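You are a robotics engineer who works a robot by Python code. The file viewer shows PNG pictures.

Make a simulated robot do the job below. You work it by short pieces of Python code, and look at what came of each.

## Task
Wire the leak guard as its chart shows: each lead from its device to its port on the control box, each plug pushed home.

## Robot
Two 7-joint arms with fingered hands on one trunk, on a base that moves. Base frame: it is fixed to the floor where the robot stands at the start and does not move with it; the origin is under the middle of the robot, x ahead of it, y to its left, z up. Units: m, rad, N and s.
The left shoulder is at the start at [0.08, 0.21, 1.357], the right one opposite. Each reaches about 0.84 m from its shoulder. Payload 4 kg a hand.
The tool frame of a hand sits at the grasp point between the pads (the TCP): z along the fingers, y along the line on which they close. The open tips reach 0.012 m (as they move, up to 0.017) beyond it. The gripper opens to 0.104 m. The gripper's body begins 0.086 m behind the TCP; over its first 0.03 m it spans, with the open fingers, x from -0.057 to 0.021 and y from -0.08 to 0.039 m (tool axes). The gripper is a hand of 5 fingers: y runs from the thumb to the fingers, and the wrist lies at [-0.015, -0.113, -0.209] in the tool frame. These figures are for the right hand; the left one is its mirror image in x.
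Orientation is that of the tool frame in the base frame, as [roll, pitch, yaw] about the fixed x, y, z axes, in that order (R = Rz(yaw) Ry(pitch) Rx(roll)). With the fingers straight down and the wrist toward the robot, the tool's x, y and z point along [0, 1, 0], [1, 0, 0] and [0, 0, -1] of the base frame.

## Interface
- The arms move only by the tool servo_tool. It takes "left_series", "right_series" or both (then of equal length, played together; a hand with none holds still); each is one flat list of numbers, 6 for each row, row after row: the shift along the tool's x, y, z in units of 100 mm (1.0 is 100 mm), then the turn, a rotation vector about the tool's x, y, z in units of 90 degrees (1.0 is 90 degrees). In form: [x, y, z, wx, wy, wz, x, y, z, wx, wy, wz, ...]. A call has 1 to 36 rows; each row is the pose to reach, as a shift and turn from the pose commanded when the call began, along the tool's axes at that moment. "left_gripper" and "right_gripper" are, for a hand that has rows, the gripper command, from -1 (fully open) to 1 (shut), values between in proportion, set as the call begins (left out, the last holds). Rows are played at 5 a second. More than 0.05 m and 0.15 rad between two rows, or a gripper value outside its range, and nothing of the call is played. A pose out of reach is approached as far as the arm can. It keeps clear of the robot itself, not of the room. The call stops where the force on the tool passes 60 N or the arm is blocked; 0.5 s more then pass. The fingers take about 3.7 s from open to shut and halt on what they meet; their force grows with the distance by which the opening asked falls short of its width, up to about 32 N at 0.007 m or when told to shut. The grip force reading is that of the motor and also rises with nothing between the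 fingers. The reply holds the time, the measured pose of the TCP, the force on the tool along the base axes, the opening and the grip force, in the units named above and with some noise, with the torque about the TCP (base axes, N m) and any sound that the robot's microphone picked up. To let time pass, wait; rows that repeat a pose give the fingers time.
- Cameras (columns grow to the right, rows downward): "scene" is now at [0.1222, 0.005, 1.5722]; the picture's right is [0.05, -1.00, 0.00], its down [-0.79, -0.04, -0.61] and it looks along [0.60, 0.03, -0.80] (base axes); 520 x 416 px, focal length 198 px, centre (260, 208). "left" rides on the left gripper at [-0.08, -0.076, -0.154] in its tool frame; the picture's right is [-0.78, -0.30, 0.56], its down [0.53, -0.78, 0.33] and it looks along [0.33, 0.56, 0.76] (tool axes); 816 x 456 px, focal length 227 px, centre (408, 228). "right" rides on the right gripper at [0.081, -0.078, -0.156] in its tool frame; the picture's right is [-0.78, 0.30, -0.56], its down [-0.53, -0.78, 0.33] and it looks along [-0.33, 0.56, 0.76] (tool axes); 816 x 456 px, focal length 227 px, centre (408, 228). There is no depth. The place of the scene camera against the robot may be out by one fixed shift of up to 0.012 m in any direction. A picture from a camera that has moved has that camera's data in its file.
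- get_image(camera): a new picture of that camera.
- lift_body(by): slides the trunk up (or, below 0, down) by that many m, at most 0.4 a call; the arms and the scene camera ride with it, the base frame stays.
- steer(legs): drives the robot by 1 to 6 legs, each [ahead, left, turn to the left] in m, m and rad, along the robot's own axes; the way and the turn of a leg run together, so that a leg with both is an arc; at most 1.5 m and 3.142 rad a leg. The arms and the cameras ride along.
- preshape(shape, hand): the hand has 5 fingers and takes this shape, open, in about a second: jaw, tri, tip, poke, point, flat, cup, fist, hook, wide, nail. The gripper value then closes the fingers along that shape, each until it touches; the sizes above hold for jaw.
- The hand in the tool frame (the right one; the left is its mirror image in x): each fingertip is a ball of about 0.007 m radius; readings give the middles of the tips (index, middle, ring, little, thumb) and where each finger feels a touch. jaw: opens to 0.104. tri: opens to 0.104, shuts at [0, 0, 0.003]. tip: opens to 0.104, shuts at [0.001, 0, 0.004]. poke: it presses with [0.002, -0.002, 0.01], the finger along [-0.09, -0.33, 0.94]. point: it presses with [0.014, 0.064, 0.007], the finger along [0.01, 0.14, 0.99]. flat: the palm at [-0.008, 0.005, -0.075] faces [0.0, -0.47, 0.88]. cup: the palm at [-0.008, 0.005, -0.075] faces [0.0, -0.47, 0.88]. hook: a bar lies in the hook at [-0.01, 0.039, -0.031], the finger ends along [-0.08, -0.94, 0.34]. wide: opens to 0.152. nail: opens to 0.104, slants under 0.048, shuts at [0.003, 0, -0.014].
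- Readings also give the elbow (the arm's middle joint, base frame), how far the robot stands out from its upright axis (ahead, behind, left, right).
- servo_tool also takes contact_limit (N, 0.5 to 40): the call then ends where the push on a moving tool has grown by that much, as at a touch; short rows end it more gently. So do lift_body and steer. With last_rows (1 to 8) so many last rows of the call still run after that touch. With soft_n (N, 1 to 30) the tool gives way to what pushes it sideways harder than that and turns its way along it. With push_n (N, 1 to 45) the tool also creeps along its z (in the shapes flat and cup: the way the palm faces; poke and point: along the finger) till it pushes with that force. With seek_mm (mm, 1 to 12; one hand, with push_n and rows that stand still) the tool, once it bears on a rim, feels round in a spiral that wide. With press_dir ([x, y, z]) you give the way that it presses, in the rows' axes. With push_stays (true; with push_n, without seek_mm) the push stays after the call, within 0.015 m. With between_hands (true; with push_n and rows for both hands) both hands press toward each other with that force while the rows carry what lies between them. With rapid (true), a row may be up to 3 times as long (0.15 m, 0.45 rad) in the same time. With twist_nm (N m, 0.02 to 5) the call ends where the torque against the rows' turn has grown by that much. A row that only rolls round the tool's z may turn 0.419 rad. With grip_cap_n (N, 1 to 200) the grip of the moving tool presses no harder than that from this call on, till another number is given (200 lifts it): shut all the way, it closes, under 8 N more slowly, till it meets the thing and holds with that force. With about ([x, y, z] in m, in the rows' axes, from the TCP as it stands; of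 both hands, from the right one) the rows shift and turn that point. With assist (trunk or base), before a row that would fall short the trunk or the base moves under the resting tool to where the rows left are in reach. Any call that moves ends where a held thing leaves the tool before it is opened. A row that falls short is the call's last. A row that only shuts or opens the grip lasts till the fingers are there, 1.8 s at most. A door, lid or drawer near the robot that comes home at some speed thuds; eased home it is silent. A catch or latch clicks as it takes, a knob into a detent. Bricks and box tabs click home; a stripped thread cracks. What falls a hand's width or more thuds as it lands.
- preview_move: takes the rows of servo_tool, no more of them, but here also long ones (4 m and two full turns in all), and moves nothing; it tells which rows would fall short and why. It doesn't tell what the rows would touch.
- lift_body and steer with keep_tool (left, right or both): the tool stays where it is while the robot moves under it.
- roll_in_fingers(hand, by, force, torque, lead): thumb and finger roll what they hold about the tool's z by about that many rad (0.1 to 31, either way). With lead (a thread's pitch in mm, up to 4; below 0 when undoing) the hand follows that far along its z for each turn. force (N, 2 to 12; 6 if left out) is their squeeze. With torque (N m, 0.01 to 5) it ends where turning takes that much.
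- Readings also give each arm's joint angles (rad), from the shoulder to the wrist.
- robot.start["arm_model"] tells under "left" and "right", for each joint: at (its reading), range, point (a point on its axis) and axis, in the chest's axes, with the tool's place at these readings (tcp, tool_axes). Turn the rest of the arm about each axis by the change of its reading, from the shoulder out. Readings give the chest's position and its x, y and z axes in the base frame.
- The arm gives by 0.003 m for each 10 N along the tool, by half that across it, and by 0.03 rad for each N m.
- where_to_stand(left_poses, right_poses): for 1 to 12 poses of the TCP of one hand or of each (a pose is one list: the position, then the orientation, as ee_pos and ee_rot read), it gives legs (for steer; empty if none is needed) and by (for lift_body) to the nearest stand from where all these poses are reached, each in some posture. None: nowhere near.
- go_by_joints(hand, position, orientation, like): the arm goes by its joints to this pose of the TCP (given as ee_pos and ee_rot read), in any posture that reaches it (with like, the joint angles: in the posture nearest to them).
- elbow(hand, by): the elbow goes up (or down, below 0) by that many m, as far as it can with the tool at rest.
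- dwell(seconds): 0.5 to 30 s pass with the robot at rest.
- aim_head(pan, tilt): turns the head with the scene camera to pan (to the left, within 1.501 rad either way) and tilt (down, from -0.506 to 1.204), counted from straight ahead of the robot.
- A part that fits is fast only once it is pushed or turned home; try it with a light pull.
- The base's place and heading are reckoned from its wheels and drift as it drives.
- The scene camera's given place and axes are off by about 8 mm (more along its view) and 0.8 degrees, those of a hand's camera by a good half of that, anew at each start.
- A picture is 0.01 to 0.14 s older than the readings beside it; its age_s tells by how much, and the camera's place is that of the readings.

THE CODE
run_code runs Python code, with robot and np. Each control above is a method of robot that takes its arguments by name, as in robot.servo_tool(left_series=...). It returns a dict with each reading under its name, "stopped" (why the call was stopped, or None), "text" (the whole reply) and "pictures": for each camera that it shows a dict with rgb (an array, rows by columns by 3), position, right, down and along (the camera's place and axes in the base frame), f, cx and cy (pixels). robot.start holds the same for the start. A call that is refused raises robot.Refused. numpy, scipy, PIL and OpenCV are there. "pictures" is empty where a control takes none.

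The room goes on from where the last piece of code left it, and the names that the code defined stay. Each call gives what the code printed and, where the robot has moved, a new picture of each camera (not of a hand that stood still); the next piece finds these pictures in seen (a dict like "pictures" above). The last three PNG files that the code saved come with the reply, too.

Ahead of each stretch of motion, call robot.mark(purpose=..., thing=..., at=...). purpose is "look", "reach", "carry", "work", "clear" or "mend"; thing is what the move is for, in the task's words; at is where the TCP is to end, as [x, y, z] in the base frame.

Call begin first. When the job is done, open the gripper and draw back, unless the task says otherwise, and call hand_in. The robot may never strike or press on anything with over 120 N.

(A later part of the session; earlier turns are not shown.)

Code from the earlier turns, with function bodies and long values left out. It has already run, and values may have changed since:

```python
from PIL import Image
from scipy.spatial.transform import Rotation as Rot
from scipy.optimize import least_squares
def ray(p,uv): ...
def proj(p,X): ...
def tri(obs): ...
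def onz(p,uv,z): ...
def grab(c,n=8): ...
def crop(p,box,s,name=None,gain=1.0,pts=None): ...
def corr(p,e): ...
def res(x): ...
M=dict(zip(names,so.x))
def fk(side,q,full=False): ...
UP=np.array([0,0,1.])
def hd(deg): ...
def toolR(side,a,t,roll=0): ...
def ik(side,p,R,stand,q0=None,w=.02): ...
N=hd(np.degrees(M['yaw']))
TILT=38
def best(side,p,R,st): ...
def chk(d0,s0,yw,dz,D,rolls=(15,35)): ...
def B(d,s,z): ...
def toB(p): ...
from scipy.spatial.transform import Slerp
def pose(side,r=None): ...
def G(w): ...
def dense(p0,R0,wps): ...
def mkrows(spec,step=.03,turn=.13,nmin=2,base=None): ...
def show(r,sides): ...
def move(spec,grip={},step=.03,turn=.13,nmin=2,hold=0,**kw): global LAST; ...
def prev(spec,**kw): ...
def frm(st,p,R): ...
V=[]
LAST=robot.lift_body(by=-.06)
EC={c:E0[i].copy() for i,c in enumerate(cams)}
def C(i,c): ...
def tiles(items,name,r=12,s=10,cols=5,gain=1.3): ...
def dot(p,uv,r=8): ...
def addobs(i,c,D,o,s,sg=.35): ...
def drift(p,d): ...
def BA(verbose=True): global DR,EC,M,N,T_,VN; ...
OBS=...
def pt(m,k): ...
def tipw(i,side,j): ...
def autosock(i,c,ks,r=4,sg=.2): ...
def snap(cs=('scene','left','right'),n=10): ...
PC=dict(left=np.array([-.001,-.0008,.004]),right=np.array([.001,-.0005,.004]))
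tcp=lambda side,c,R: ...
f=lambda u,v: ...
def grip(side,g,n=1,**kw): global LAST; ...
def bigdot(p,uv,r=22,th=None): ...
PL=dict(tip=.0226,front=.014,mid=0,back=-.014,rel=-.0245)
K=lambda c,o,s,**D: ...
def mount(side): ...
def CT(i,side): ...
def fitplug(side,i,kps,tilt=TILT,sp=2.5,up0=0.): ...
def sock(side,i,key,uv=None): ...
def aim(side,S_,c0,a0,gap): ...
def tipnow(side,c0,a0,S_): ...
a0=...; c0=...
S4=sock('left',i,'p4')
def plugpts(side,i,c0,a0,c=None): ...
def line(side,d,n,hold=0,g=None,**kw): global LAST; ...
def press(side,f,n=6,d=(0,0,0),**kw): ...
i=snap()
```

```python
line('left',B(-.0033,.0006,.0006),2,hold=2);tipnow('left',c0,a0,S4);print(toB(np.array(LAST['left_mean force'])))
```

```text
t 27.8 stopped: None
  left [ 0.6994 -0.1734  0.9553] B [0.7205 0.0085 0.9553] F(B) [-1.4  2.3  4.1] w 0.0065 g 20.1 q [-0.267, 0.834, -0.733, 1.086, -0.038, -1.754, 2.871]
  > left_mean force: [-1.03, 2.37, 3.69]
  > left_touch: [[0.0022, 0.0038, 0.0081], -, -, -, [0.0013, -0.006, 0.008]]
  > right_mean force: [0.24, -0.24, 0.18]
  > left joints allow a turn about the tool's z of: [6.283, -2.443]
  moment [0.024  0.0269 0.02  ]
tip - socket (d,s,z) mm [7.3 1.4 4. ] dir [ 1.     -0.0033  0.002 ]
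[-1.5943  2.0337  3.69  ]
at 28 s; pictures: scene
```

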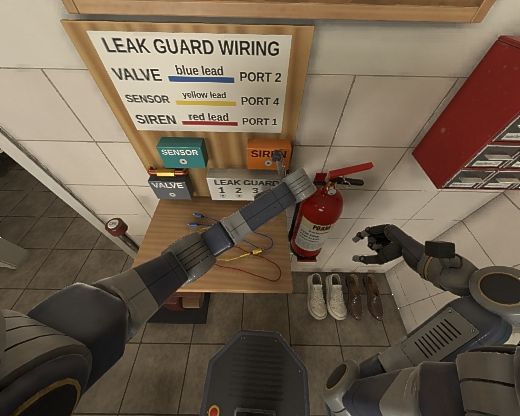

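```python
i=snap();print(LAST['left_fingertips'])
crop(V[i]['left'],(385,240,465,300),15,'a.png',1.8,pts=plugpts('left',i,c0,a0))
crop(V[i]['right'],(290,155,345,205),18,'b.png',1.5,pts=plugpts('left',i,c0,a0,'right'))
crop(V[i]['left'],(150,40,380,290),5,'c.png',1.8)
```

```text
view 10
[[-0.0023, 0.0054, 0.0024], [0.0078, -0.0016, -0.0581], [0.025, -0.0043, -0.0661], [0.0371, -0.0052, -0.0711], [-0.0029, -0.0064, 0.001]]
at 28 s; pictures: a.png, b.png, c.png
```

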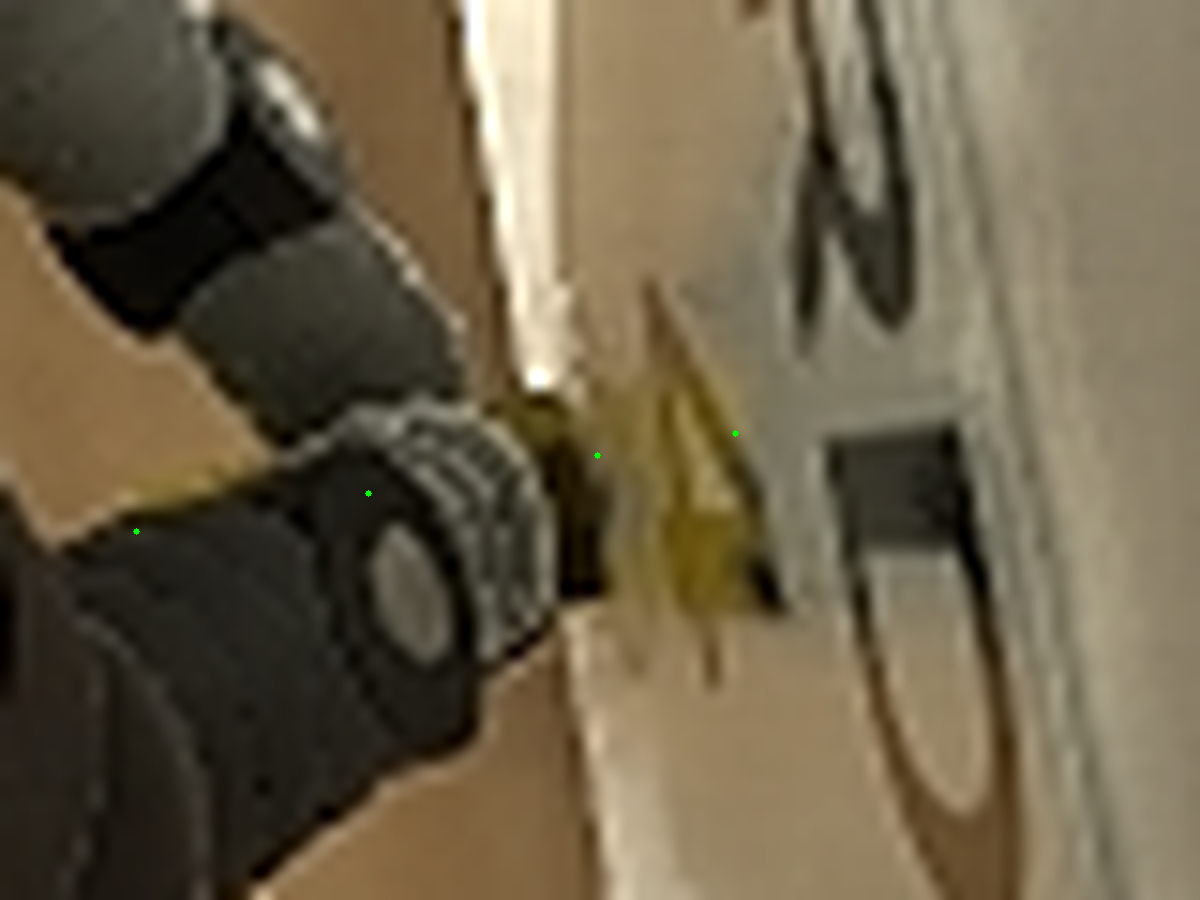

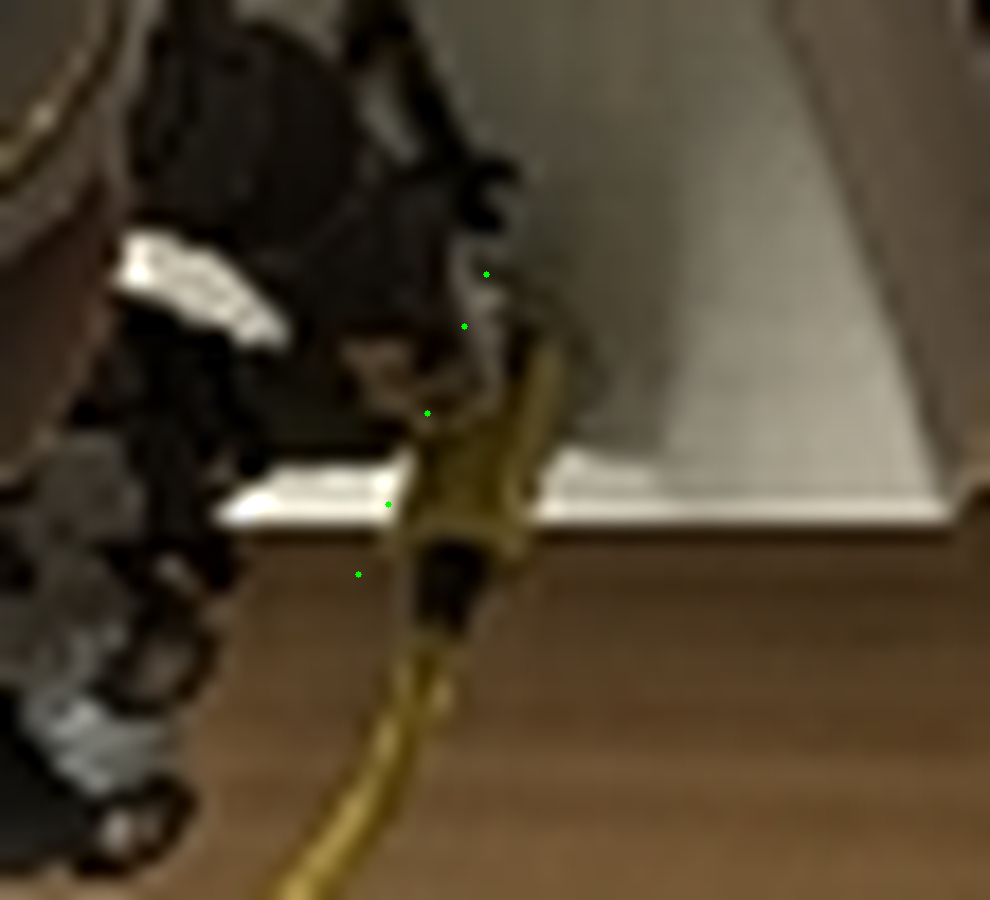

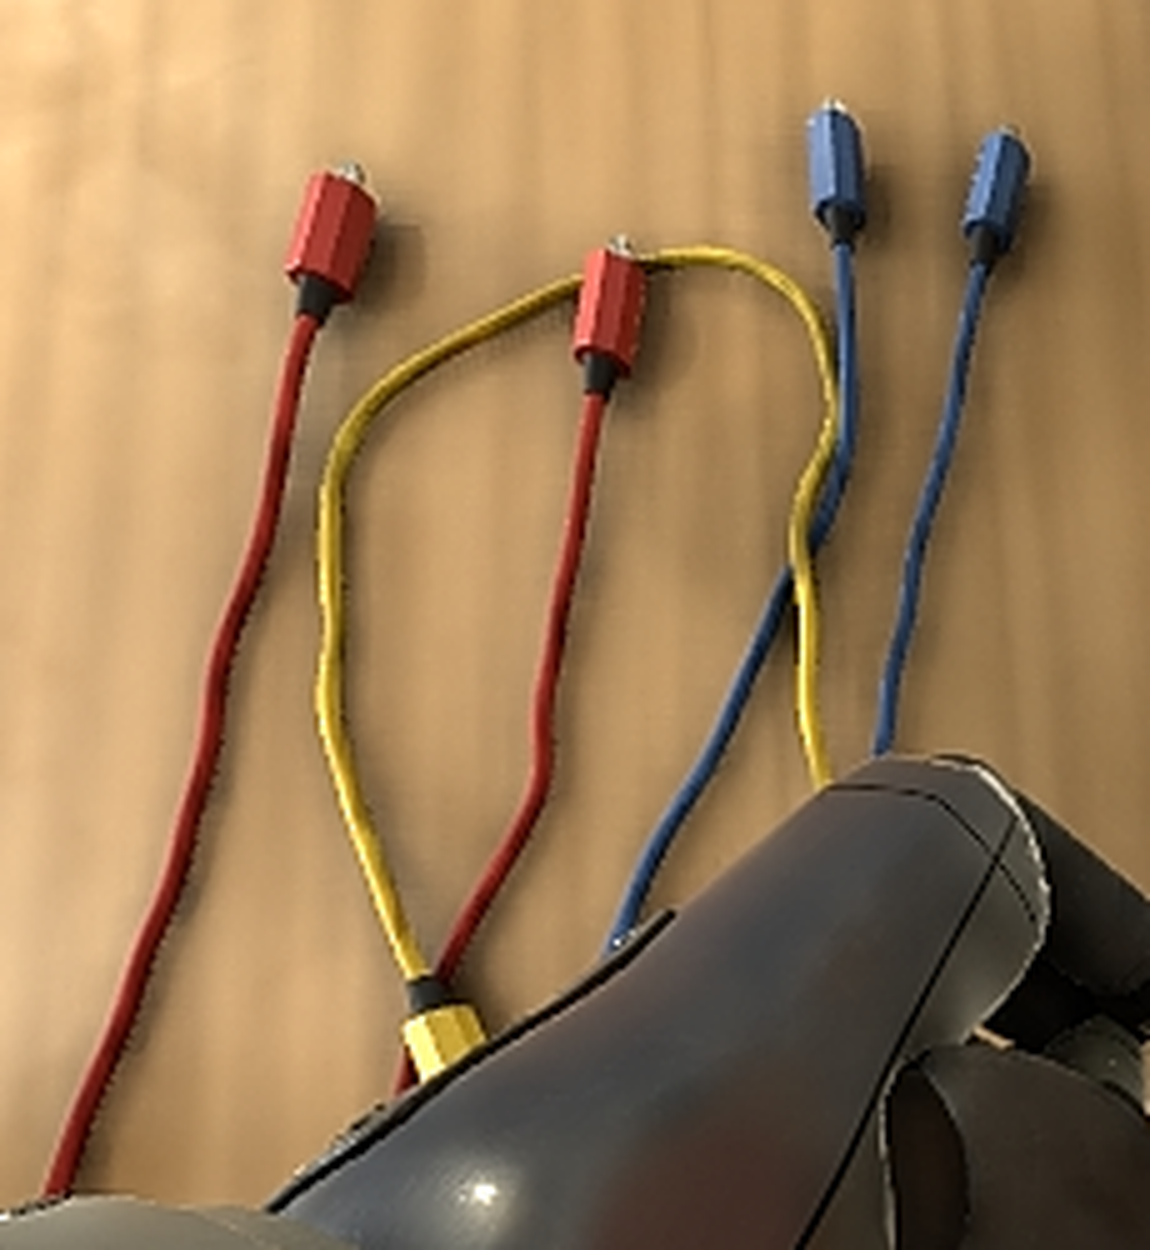

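```python
robot.mark(purpose='mend',thing='yellow lead plug in port 4',at=pose('left')[0].tolist())
grip('left',G(.021));i=snap()
def sockpts(q,S_): return [proj(q,S_+N*(l-PL['front'])) for l in list(PL.values())[1:]]
crop(V[i]['left'],(385,240,465,300),15,'a.png',1.8,pts=sockpts(CT(i,'left'),S4))
crop(V[i]['right'],(290,155,345,205),18,'b.png',1.5,pts=sockpts(C(3,'right'),pt(M,'p4')))
p,R=pose('left');print(toB(p+R@PC['left']-S4))
```

```text
t 29.8 stopped: None
  left [ 0.6992 -0.1737  0.9557] B [0.7204 0.0082 0.9557] F(B) [ 0.9 -0.8  0.5] w 0.0212 g 0.1 q [-0.265, 0.833, -0.733, 1.089, -0.038, -1.758, 2.868]
  > left_mean force: [0.1, 0.39, 1.16]
  > right_mean force: [-0.37, 0.39, -0.05]
  > left joints allow a turn about the tool's z of: [6.283, -2.443]
[[0.0006, 0.0202, 0.0047], [0.0084, -0.004, -0.0471], [0.0242, -0.0068, -0.055], [0.0361, -0.0082, -0.0617], [-0.0002, -0.0205, 0.0034]]
view 11
[-0.0157  0.0016  0.0054]
at 30 s; pictures: scene, left, a.png, b.png
```

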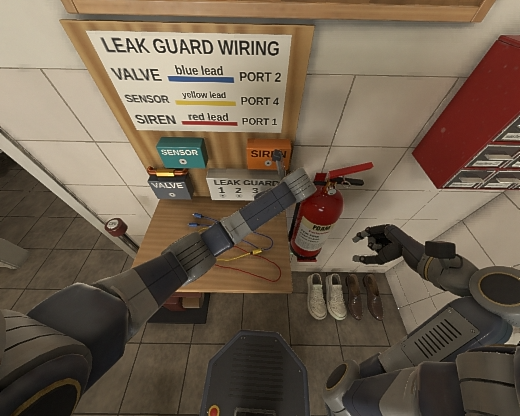

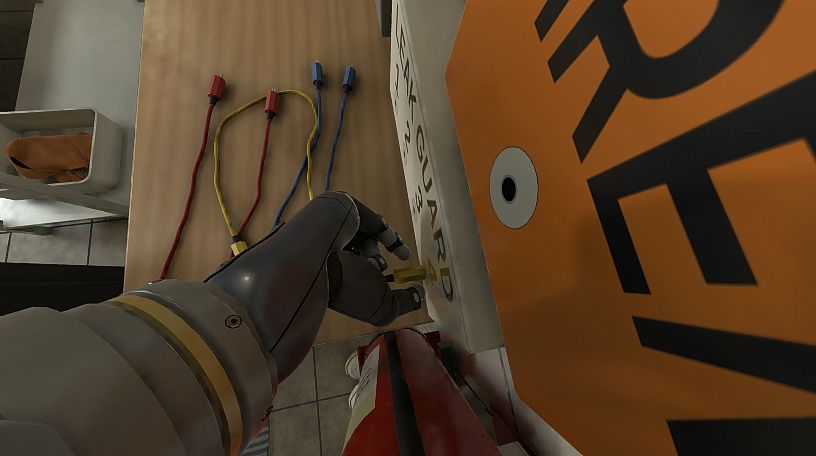

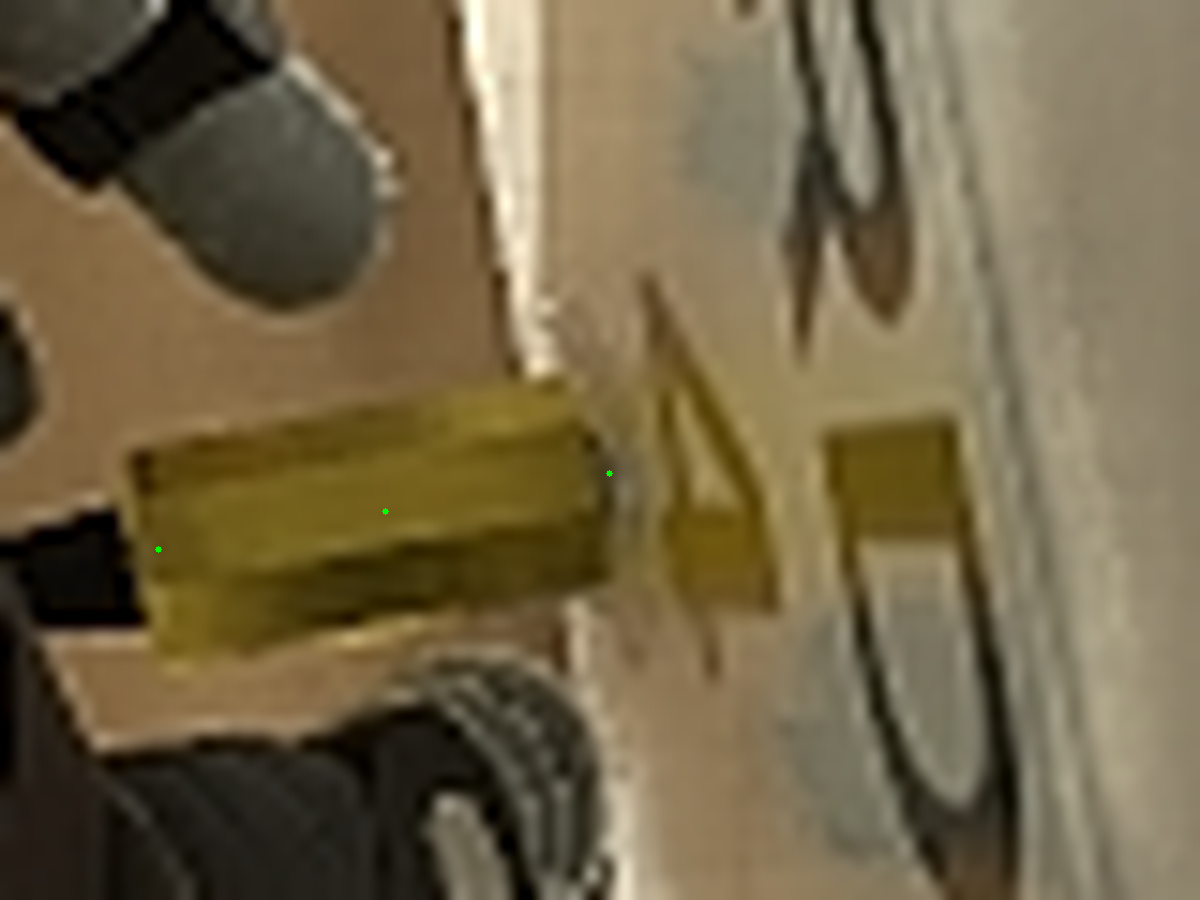

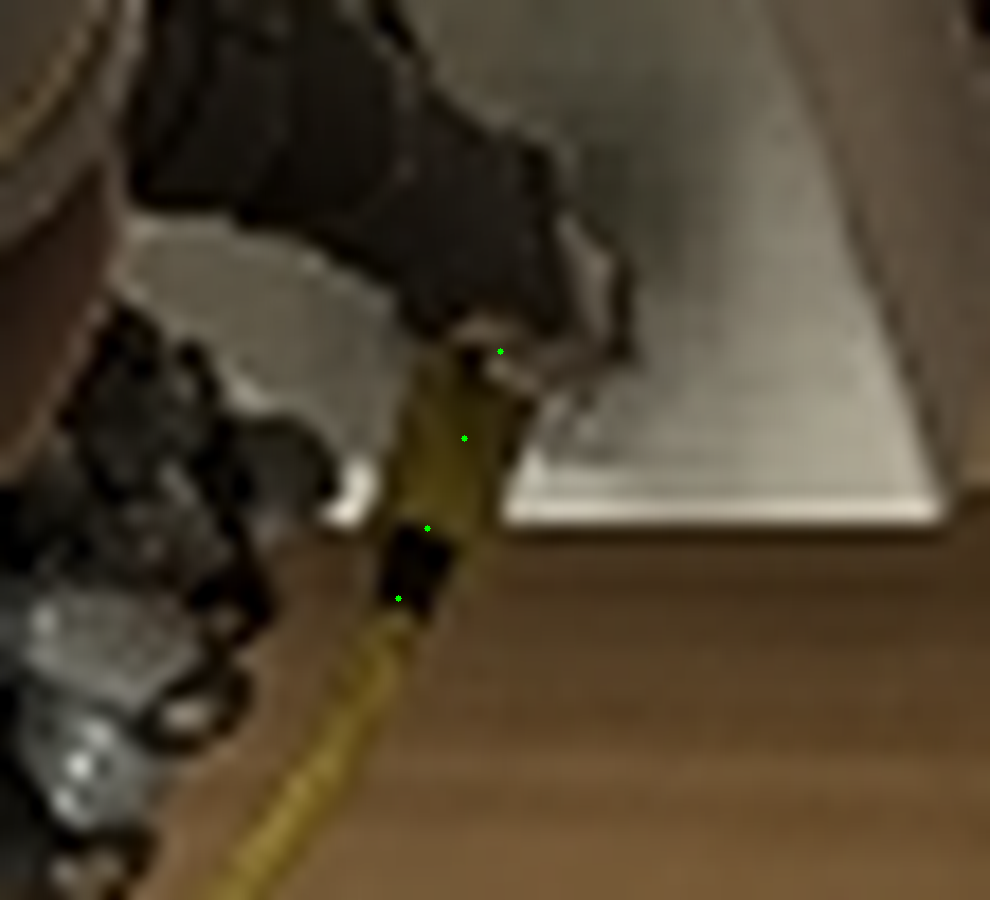

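```python
p,R=pose('left');t=np.radians(TILT);u=R@np.array([-np.sin(t),0,-np.cos(t)])
tg=tcp('left',S4-N*.016-u*.001,R)
robot.mark(purpose='work',thing='yellow lead plug in port 4',at=tg.tolist())
move(dict(left=[(tg,R)]),step=.004)
grip('left',1,grip_cap_n=12)
line('left',N*.003,2,hold=2);print(toB(np.array(LAST['left_mean force'])));i1=snap(['left'])
line('left',-N*.004,2,hold=2);print(toB(np.array(LAST['left_mean force'])));i2=snap(['left'])
Image.fromarray(np.vstack([np.array(crop(V[i]['left'],(385,255,465,290),15,None,1.8)) for i in (i1,i2)])).save('a.png')
```

```text
t 30.6 stopped: None
  left [ 0.6986 -0.1766  0.9475] B [0.7206 0.0052 0.9475] F(B) [-1.4 -0.4  0. ] w 0.0212 g 0.2 q [-0.279, 0.831, -0.731, 1.061, -0.04, -1.735, 2.88]
  > left joints allow a turn about the tool's z of: [6.283, -2.443]
  err left [ 0.2 -1.  -1.9] [0. 0. 0.]
t 31.9 stopped: None
  left [ 0.6988 -0.1764  0.9472] B [0.7207 0.0055 0.9472] F(B) [ 1.   0.8 -0.3] w 0.0084 g 12.4 q [-0.278, 0.829, -0.731, 1.063, -0.04, -1.733, 2.88]
  > left_mean force: [-0.03, 0.41, 0.16]
  > left_touch: [[-0.0006, 0.0057, 0.0035], -, -, -, [-0.0004, -0.0074, 0.0038]]
  > right_mean force: [0.01, 0.0, -0.05]
  > left joints allow a turn about the tool's z of: [6.283, -2.443]
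[[-0.0014, 0.0095, 0.0044], [0.0082, -0.0038, -0.0513], [0.0252, -0.007, -0.0594], [0.0356, -0.0085, -0.066], [0.0008, -0.0134, 0.0031]]
t 33.0 stopped: None
  left [ 0.7007 -0.1765  0.9469] B [0.7226 0.0059 0.9469] F(B) [-4.4  0.6 -0.1] w 0.0083 g 12.0 q [-0.279, 0.833, -0.73, 1.054, -0.038, -1.73, 2.876]
  > left_mean force: [-3.21, 1.06, 0.16]
  > left_touch: [[-0.0015, 0.0059, 0.0035], -, -, -, [-0.0007, -0.0078, 0.0026]]
  > right_mean force: [0.18, -0.07, 0.2]
  > left joints allow a turn about the tool's z of: [6.283, -2.443]
  moment [-0.0265 -0.0172 -0.02  ]
[-3.3736  0.2164  0.16  ]
view 12
t 33.9 stopped: None
  left [ 0.7004 -0.1767  0.9476] B [0.7223 0.0056 0.9476] F(B) [ 1.   0.3 -0.3] w 0.0072 g 10.4 q [-0.278, 0.827, -0.73, 1.065, -0.042, -1.735, 2.88]
  > left_mean force: [0.01, -0.19, -0.2]
  > left_touch: [[-0.0024, 0.0064, 0.0043], -, -, -, [-0.0009, -0.008, 0.003]]
  > right_mean force: [0.16, -0.04, 0.37]
  > left joints allow a turn about the tool's z of: [6.283, -2.443]
  moment [ 0.0025 -0.0097 -0.01  ]
[ 0.0576 -0.1813 -0.2   ]
view 13
at 34 s; pictures: scene, left, a.png
```

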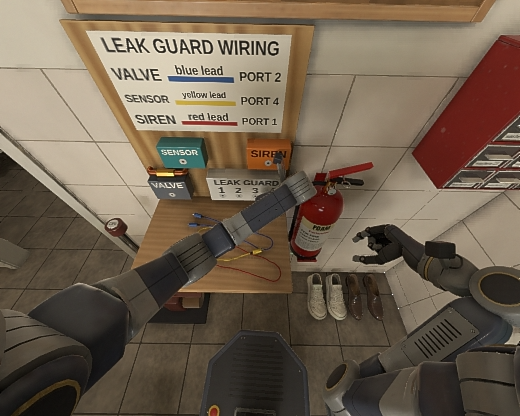

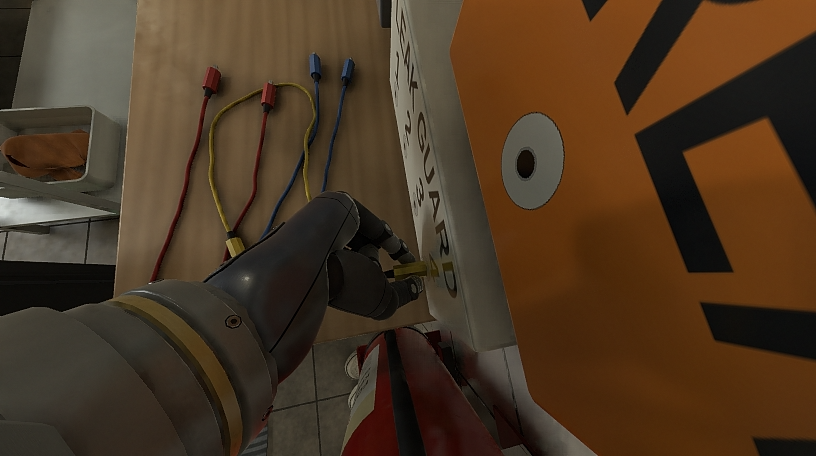

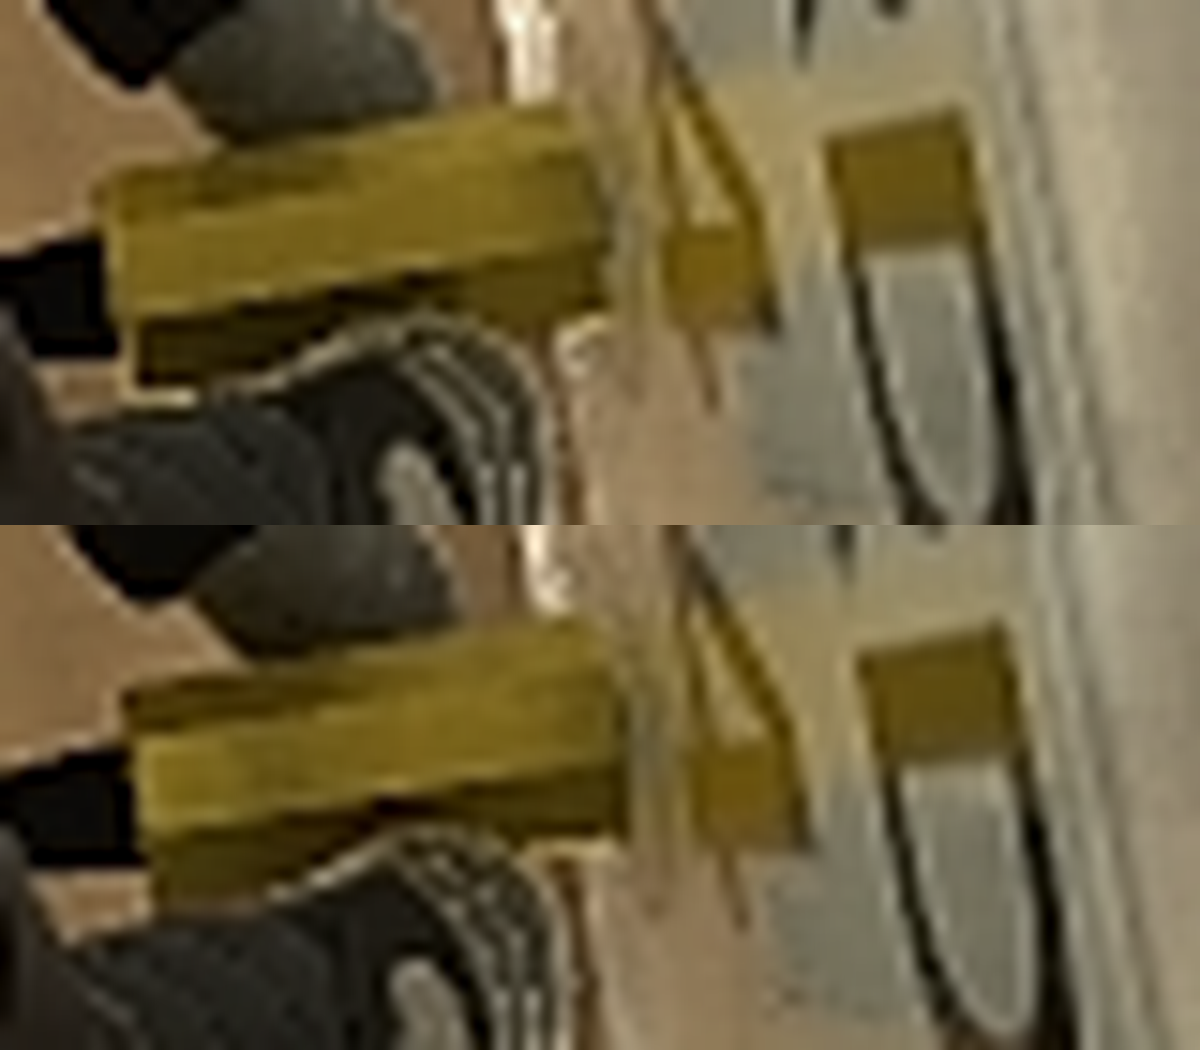

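```python
line('left',-N*.0025,2,hold=2);print(toB(np.array(LAST['left_mean force'])));i3=snap(['left'])
Image.fromarray(np.vstack([np.array(crop(V[i]['left'],(385,255,465,290),15,None,1.8)) for i in (i2,i3)])).save('a.png')
```

```text
t 34.8 stopped: None
  left [ 0.7    -0.1766  0.9479] B [0.7219 0.0056 0.9479] F(B) [ 5.4 -1.   0.3] w 0.008 g 11.8 q [-0.278, 0.822, -0.731, 1.075, -0.047, -1.738, 2.882]
  > left_mean force: [5.3, -1.42, -0.07]
  > left_touch: [[-0.0009, 0.0048, 0.0027], -, -, -, [-0.002, -0.0082, 0.003]]
  > right_mean force: [0.23, -0.04, 0.32]
  > left joints allow a turn about the tool's z of: [6.283, -2.443]
  moment [0.0021 0.0316 0.    ]
[ 5.4868 -0.0378 -0.07  ]
view 14
at 35 s; pictures: scene, a.png
```

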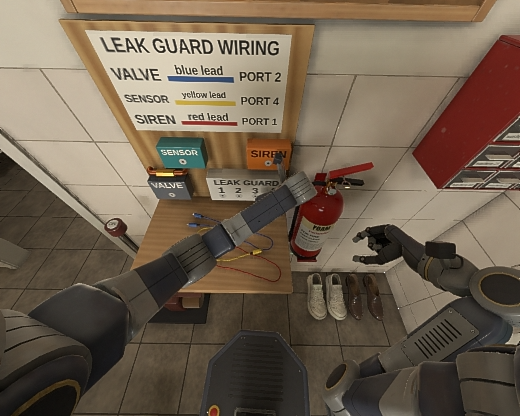

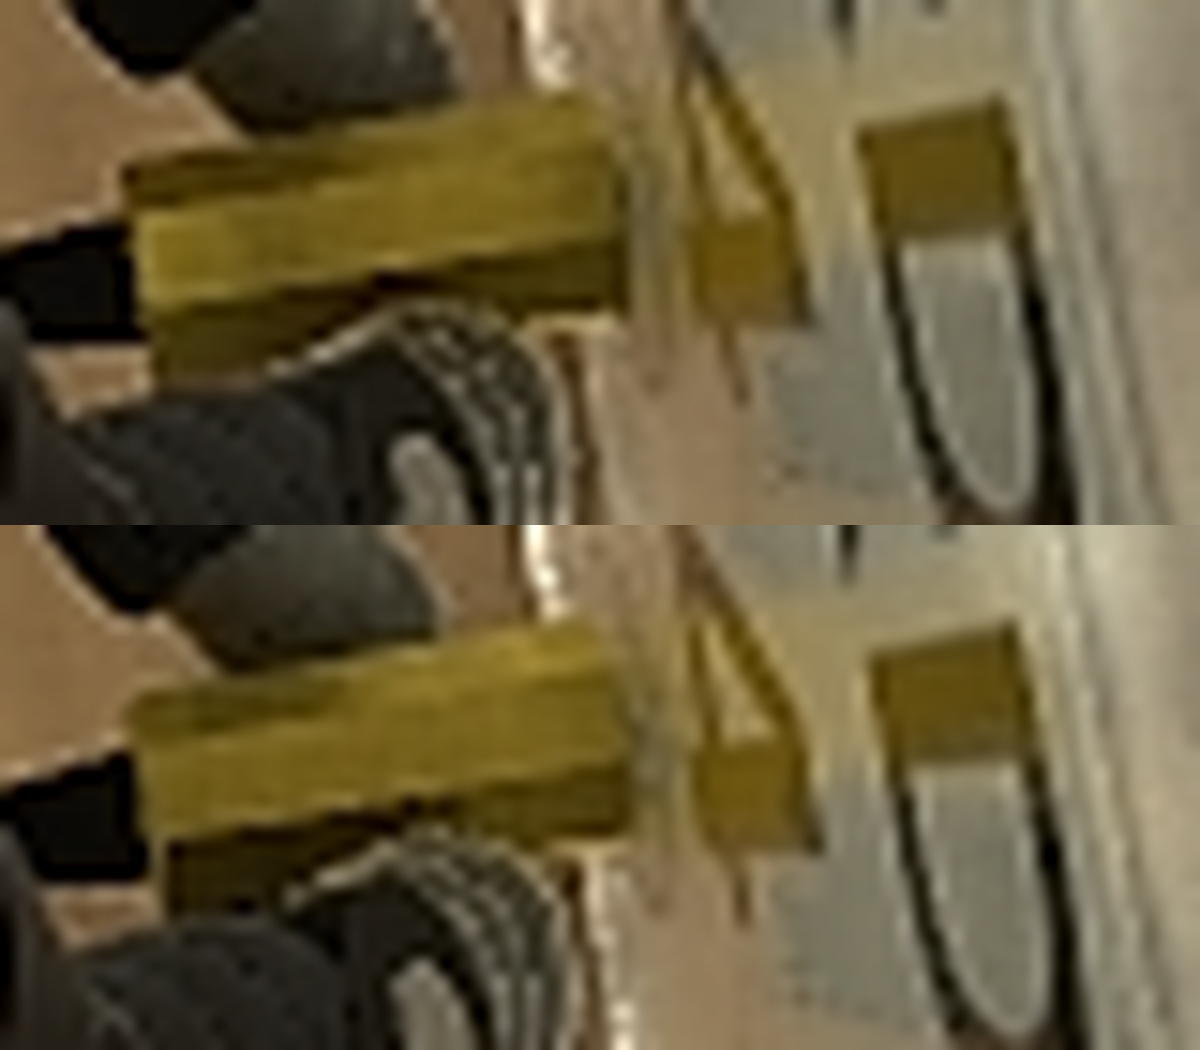

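```python
q=C(1,'scene')
for uv in [(147.5,323),(205.5,323.5)]: print('mat',toB(onz(q,uv,0)))
print('plate corner',toB(tri([(q,np.array([168,1052])/6+[110,120]),(drift(C(2,'scene'),DR[0]),np.array([76,822])/6+[170,110])])[0]))
print('plate corner2',toB(tri([(q,np.array([543,1062])/6+[110,120]),(drift(C(2,'scene'),DR[0]),np.array([355,920])/6+[170,110])])[0]))
print('nose',toB(tri([(q,np.array([455,1145])/6+[110,120]),(drift(C(2,'scene'),DR[0]),np.array([258,972])/6+[170,110])])[0]))
print('knob',toB(tri([(C(3,'scene'),np.array([115.5,226.])),(C(1,'right'),np.array([50,232.])),(C(2,'right'),np.array([146,60.]))])[0]))
print('base front',toB(tri([(q,np.array([279,333.])),(C(1,'right'),np.array([392,398.]))])[0]))
stB=chk(.125,.28,0.02,-.06,dict(right=['bA','bB','rA','rB','valve','p2','p1','siren'],left=['yB','sensor']),rolls=(25,))
stB=chk(.125,.28,0.02,0,dict(right=['rB','siren'],left=['yB','sensor']),rolls=(25,))
```

```text
mat [0.4464 0.7698 0.    ]
mat [0.4484 0.3903 0.    ]
plate corner [0.542  0.721  0.3072]
plate corner2 [0.5475 0.3805 0.2696]
nose [0.5031 0.5055 0.1061]
knob [0.644  0.5784 0.8789]
base front [ 0.3895 -0.0866  0.0709]
stand [ 0.1916  0.2394 -0.2349 -0.06  ]
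  right bA 0 [ 0.18  0.27 -0.6   1.41  0.09 -0.75  1.  ] 0.001 1.15 [0.27 0.05 1.  ]
  right bB 0 [ 0.1   0.13 -0.51  1.55  0.09 -0.77  0.88] 0.001 1.02 [0.23 0.06 1.  ]
  right rA 0 [-0.02 -0.11 -0.2   1.75  0.26 -0.79  0.55] 0.001 0.81 [0.15 0.07 1.  ]
  right rB 0 [-0.29 -0.3  -0.16  1.89 -0.08 -0.71  0.96] 0.001 0.67 [0.1  0.04 1.02]
  right valve 25 [-0.53  0.84 -0.43  0.89 -0.27 -1.56  2.77] 0.0 0.23 [0.39 0.17 1.08]
  right p2 25 [ 0.03  0.44 -0.34  1.49 -0.29 -1.5   2.21] 0.0 0.51 [0.32 0.06 1.02]
  right p1 25 [-0.1   0.5  -0.38  1.41 -0.32 -1.55  2.37] 0.0 0.46 [0.33 0.08 1.03]
  right siren 25 [ 0.21  0.72 -0.22  1.68 -0.15 -1.87  1.85] 0.0 0.14 [0.39 0.03 1.06]
  left yB 0 [-0.48  0.45 -0.83  1.27 -0.39 -1.01  1.92] 0.0 1.0 [0.31 0.45 1.02]
  left sensor 25 [-0.38  0.93 -0.35  1.31 -0.27 -1.93  2.41] 0.0 0.08 [0.41 0.42 1.1 ]
stand [ 0.1916  0.2394 -0.2349  0.    ]
  right rB 0 [-0.35 -0.3  -0.11  1.69 -0.1  -0.51  1.01] 0.001 0.86 [0.11 0.03 1.08]
  right siren 25 [ 0.22  0.58 -0.23  1.66 -0.17 -1.7   1.88] 0.0 0.31 [0.35 0.04 1.1 ]
  left yB 0 [-0.52  0.43 -0.83  1.07 -0.49 -0.85  2.08] 0.0 0.93 [0.31 0.45 1.08]
  left sensor 25 [-0.37  0.81 -0.38  1.29 -0.28 -1.8   2.47] 0.0 0.2 [0.39 0.43 1.14]
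at 35 s; pictures: none, as the robot has not moved
```

```python
def body(x,y,z):
    X,Y,h=LAST['robot x, y, heading'];return np.array([X+x*np.cos(h)-y*np.sin(h),Y+x*np.sin(h)+y*np.cos(h),z])
park=body(.35,.27,1.08);Rp=toolR('left',hd(-95),TILT)
robot.mark(purpose='clear',thing='yellow lead plug in port 4',at=park.tolist())
grip('left',G(.021))
p,R=pose('left')
spec=dict(left=[(p+u*.03-N*.015,R),(p+B(-.09,.06,.09),Slerp([0,1],Rot.from_matrix([R,Rp]))(.3).as_matrix()),(park,Rp)])
r=prev(spec)
if r['text'].startswith('every row'):
    move(spec)
    X,Y,h=LAST['robot x, y, heading'];dh=-.235-h;v=Rot.from_euler('z',-(h+dh/2)).apply([.1916-X,.2394-Y,0])
    robot.mark(purpose='reach',thing='blue lead',at=pt(M,'bB').tolist())
    LAST=robot.steer(legs=[[v[0],v[1],dh]]);show(LAST,['left','right']);print(LAST['robot x, y, heading'])
    CUR=2;i=snap()
```

```text
t 37.1 stopped: None
  left [ 0.7003 -0.1762  0.9489] B [0.7221 0.0061 0.9489] F(B) [-0.6  0.4 -0.3] w 0.0213 g 0.1 q [-0.278, 0.827, -0.728, 1.066, -0.044, -1.737, 2.876]
  > left_mean force: [0.22, -0.12, -0.15]
  > right_mean force: [0.08, 0.11, 0.02]
  > left joints allow a turn about the tool's z of: [6.283, -2.443]
[[-0.0003, 0.0178, 0.004], [0.0091, -0.0039, -0.0511], [0.0254, -0.0086, -0.0561], [0.0377, -0.0078, -0.0625], [-0.0008, -0.0184, 0.0035]]
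21 rows: every row is in reach
left fingertips at the last pose, as now bent (base frame): [[0.575, 0.161, 1.075], [0.557, 0.204, 1.112], [0.554, 0.221, 1.107], [0.555, 0.234, 1.104], [0.539, 0.165, 1.076]]
t 42.0 stopped: None
  left [0.5569 0.1655 1.0788] B [0.4972 0.3006 1.0788] F(B) [ 0.  -1.2  0.8] w 0.0212 g 0.1 q [1.555, 0.182, -0.641, 2.26, 1.059, -1.883, 0.178]
  > left joints allow a turn about the tool's z of: [3.491, -2.618]
  err left [-4.6  1.  -1.2] [-0.49  0.2   0.36]
t 44.4 stopped: None
  left [0.594  0.4214 1.0788] B [0.4686 0.5576 1.0788] F(B) [ 0.3 -0.4  0. ] w 0.0212 g 0.1 q [1.552, 0.187, -0.642, 2.26, 1.058, -1.881, 0.183]
  right [ 0.4863 -0.0576  1.061 ] B [0.4851 0.0669 1.061 ] F(B) [ 0.5 -0.3 -1. ] w 0.0335 g 0.1 q [1.88, -0.054, -1.084, 2.342, 0.833, -1.852, 0.082]
[0.1955, 0.2422, -0.232]
view 15
at 44 s; pictures: scene, right, left
```

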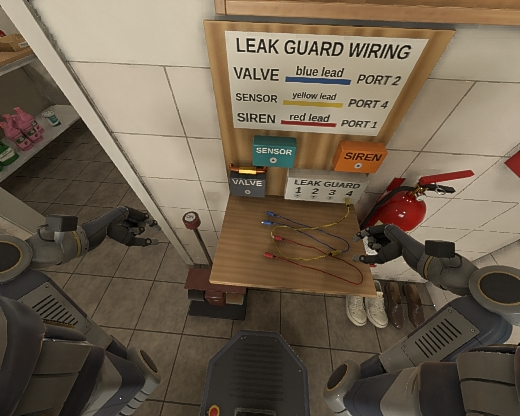

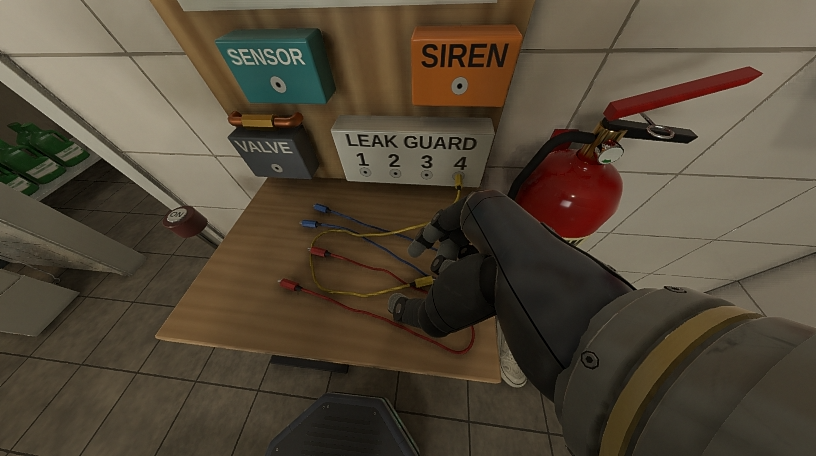

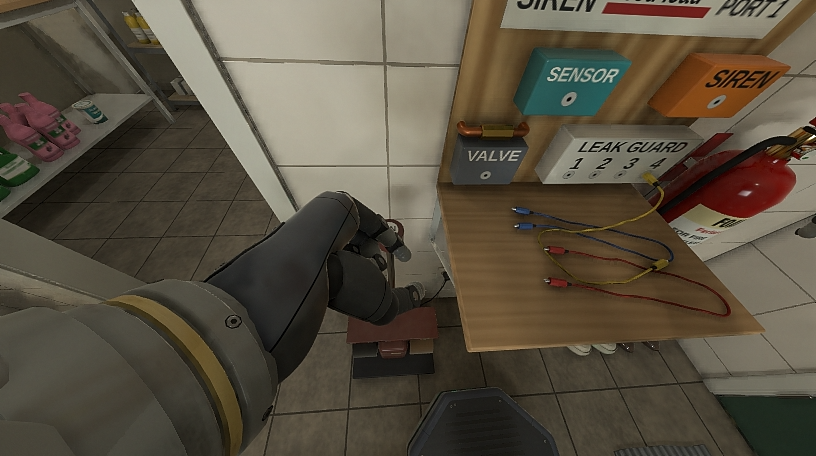

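```python
new={'right':dict(sensor=(280,84),siren=(459.5,85.5),valve=(277,168),p1=(365,172),p2=(395.5,173.5),p3=(427,175)),
'left':dict(sensor=(569,99),siren=(716,102),valve=(485.5,175),p1=(570,175),p2=(595.5,175),p3=(621,175)),
'scene':dict(sensor=(274,160),siren=(357,165),valve=(247,190),p1=(297,196.5),p2=(314,198),p3=(331,199))}
it=[]
for c in new:
    for k,uv in new[c].items():
        x=dot(V[15][c],uv,2 if c!='scene' else 1);OBS.append((15,c,k,x,.2));it.append((V[15][c],x,c[0]+k));print(c,k,x,x-proj(C(15,c),pt(M,k)))
tiles(it,'a.png',r=10,s=10,cols=6)
BA()
crop(V[15]['right'],(270,190,400,310),9,'b.png',1.5,pts=[proj(C(15,'right'),pt(M,k)) for k in ['bA','bB','rA','rB']])
crop(V[15]['left'],(500,160,690,300),6.5,'c.png',1.5,pts=[proj(C(15,'left'),pt(M,k)) for k in ['bA','bB','rA','rB','yB']])
```

```text
right sensor [278.2466  84.8793] [ 1.0449 -0.3285]
right siren [459.6825  86.1466] [-0.05   -0.3687]
right valve [276.9385 168.3094] [ 0.6692 -0.5627]
right p1 [365.3852 172.3115] [ 0.3602 -0.5732]
right p2 [395.5854 173.5961] [ 0.2086 -0.6212]
right p3 [426.6175 175.0191] [ 0.092  -0.5656]
left sensor [569.1065  99.2924] [-2.6671 -1.4754]
left siren [716.8575 102.0718] [-3.0756 -1.4733]
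left valve [485.6891 175.4773] [-1.549  -1.4818]
left p1 [568.7884 174.9689] [-1.7719 -1.5514]
left p2 [594.6193 174.9068] [-2.0158 -1.4408]
left p3 [620.3106 174.6553] [-1.9555 -1.5225]
scene sensor [273.213  160.3499] [-0.4099 -0.7338]
scene siren [358.2664 165.9569] [-0.7762 -0.6821]
scene valve [247.4955 185.2036] [-0.492 -7.551]
scene p1 [297.3848 195.5539] [-0.3899 -0.8287]
scene p2 [317.2986 196.7674] [ 3.1508 -0.7849]
scene p3 [331.7488 207.3613] [1.1215 8.6317]
rms 3.1425402338585258 [((2, 'scene', 'vTR'), [-1.3, 0.8]), ((3, 'scene', 'p2'), [-0.6, 0.1]), ((15, 'scene', 'valve'), [0.3, 6.8]), ((15, 'scene', 'p2'), [-3.3, 0.1]), ((15, 'scene', 'p3'), [-1.3, -9.3])]
{'yaw': (-0.2593, 1.7), 'zt': (0.8798, 0.7), 'cd': (0.7391, 0.5), 'cs': (0.0972, 1.1), 'czs': (0.9473, 0.6), 'pp': (0.0601, 0.1), 'vd': (0.7397, 0.6), 'vs': (0.3727, 1.2), 'vzs': (0.9472, 0.7), 'ed': (0.7394, 0.6), 'es': (0.2875, 1.1), 'ezs': (1.1026, 0.6), 'id': (0.7392, 0.5), 'is': (0.0271, 1.1), 'izs': (1.1027, 0.5), 'yAd': (0.5973, 0.5), 'yAs': (0.0465, 1.1)}
[[-0.0009  0.0089  0.0084  0.0031  0.0054 -0.0127  0.0007]
 [ 0.0008 -0.0022 -0.0141  0.0009  0.0032  0.0069 -0.0002]
 [-0.0004 -0.0024 -0.0056  0.0019 -0.0033 -0.0048  0.0006]] {0: array([ 0.0015,  0.0023, -0.0016]), 1: array([ 0.0012,  0.0002, -0.0007])}
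at 44 s; pictures: a.png, b.png, c.png
```

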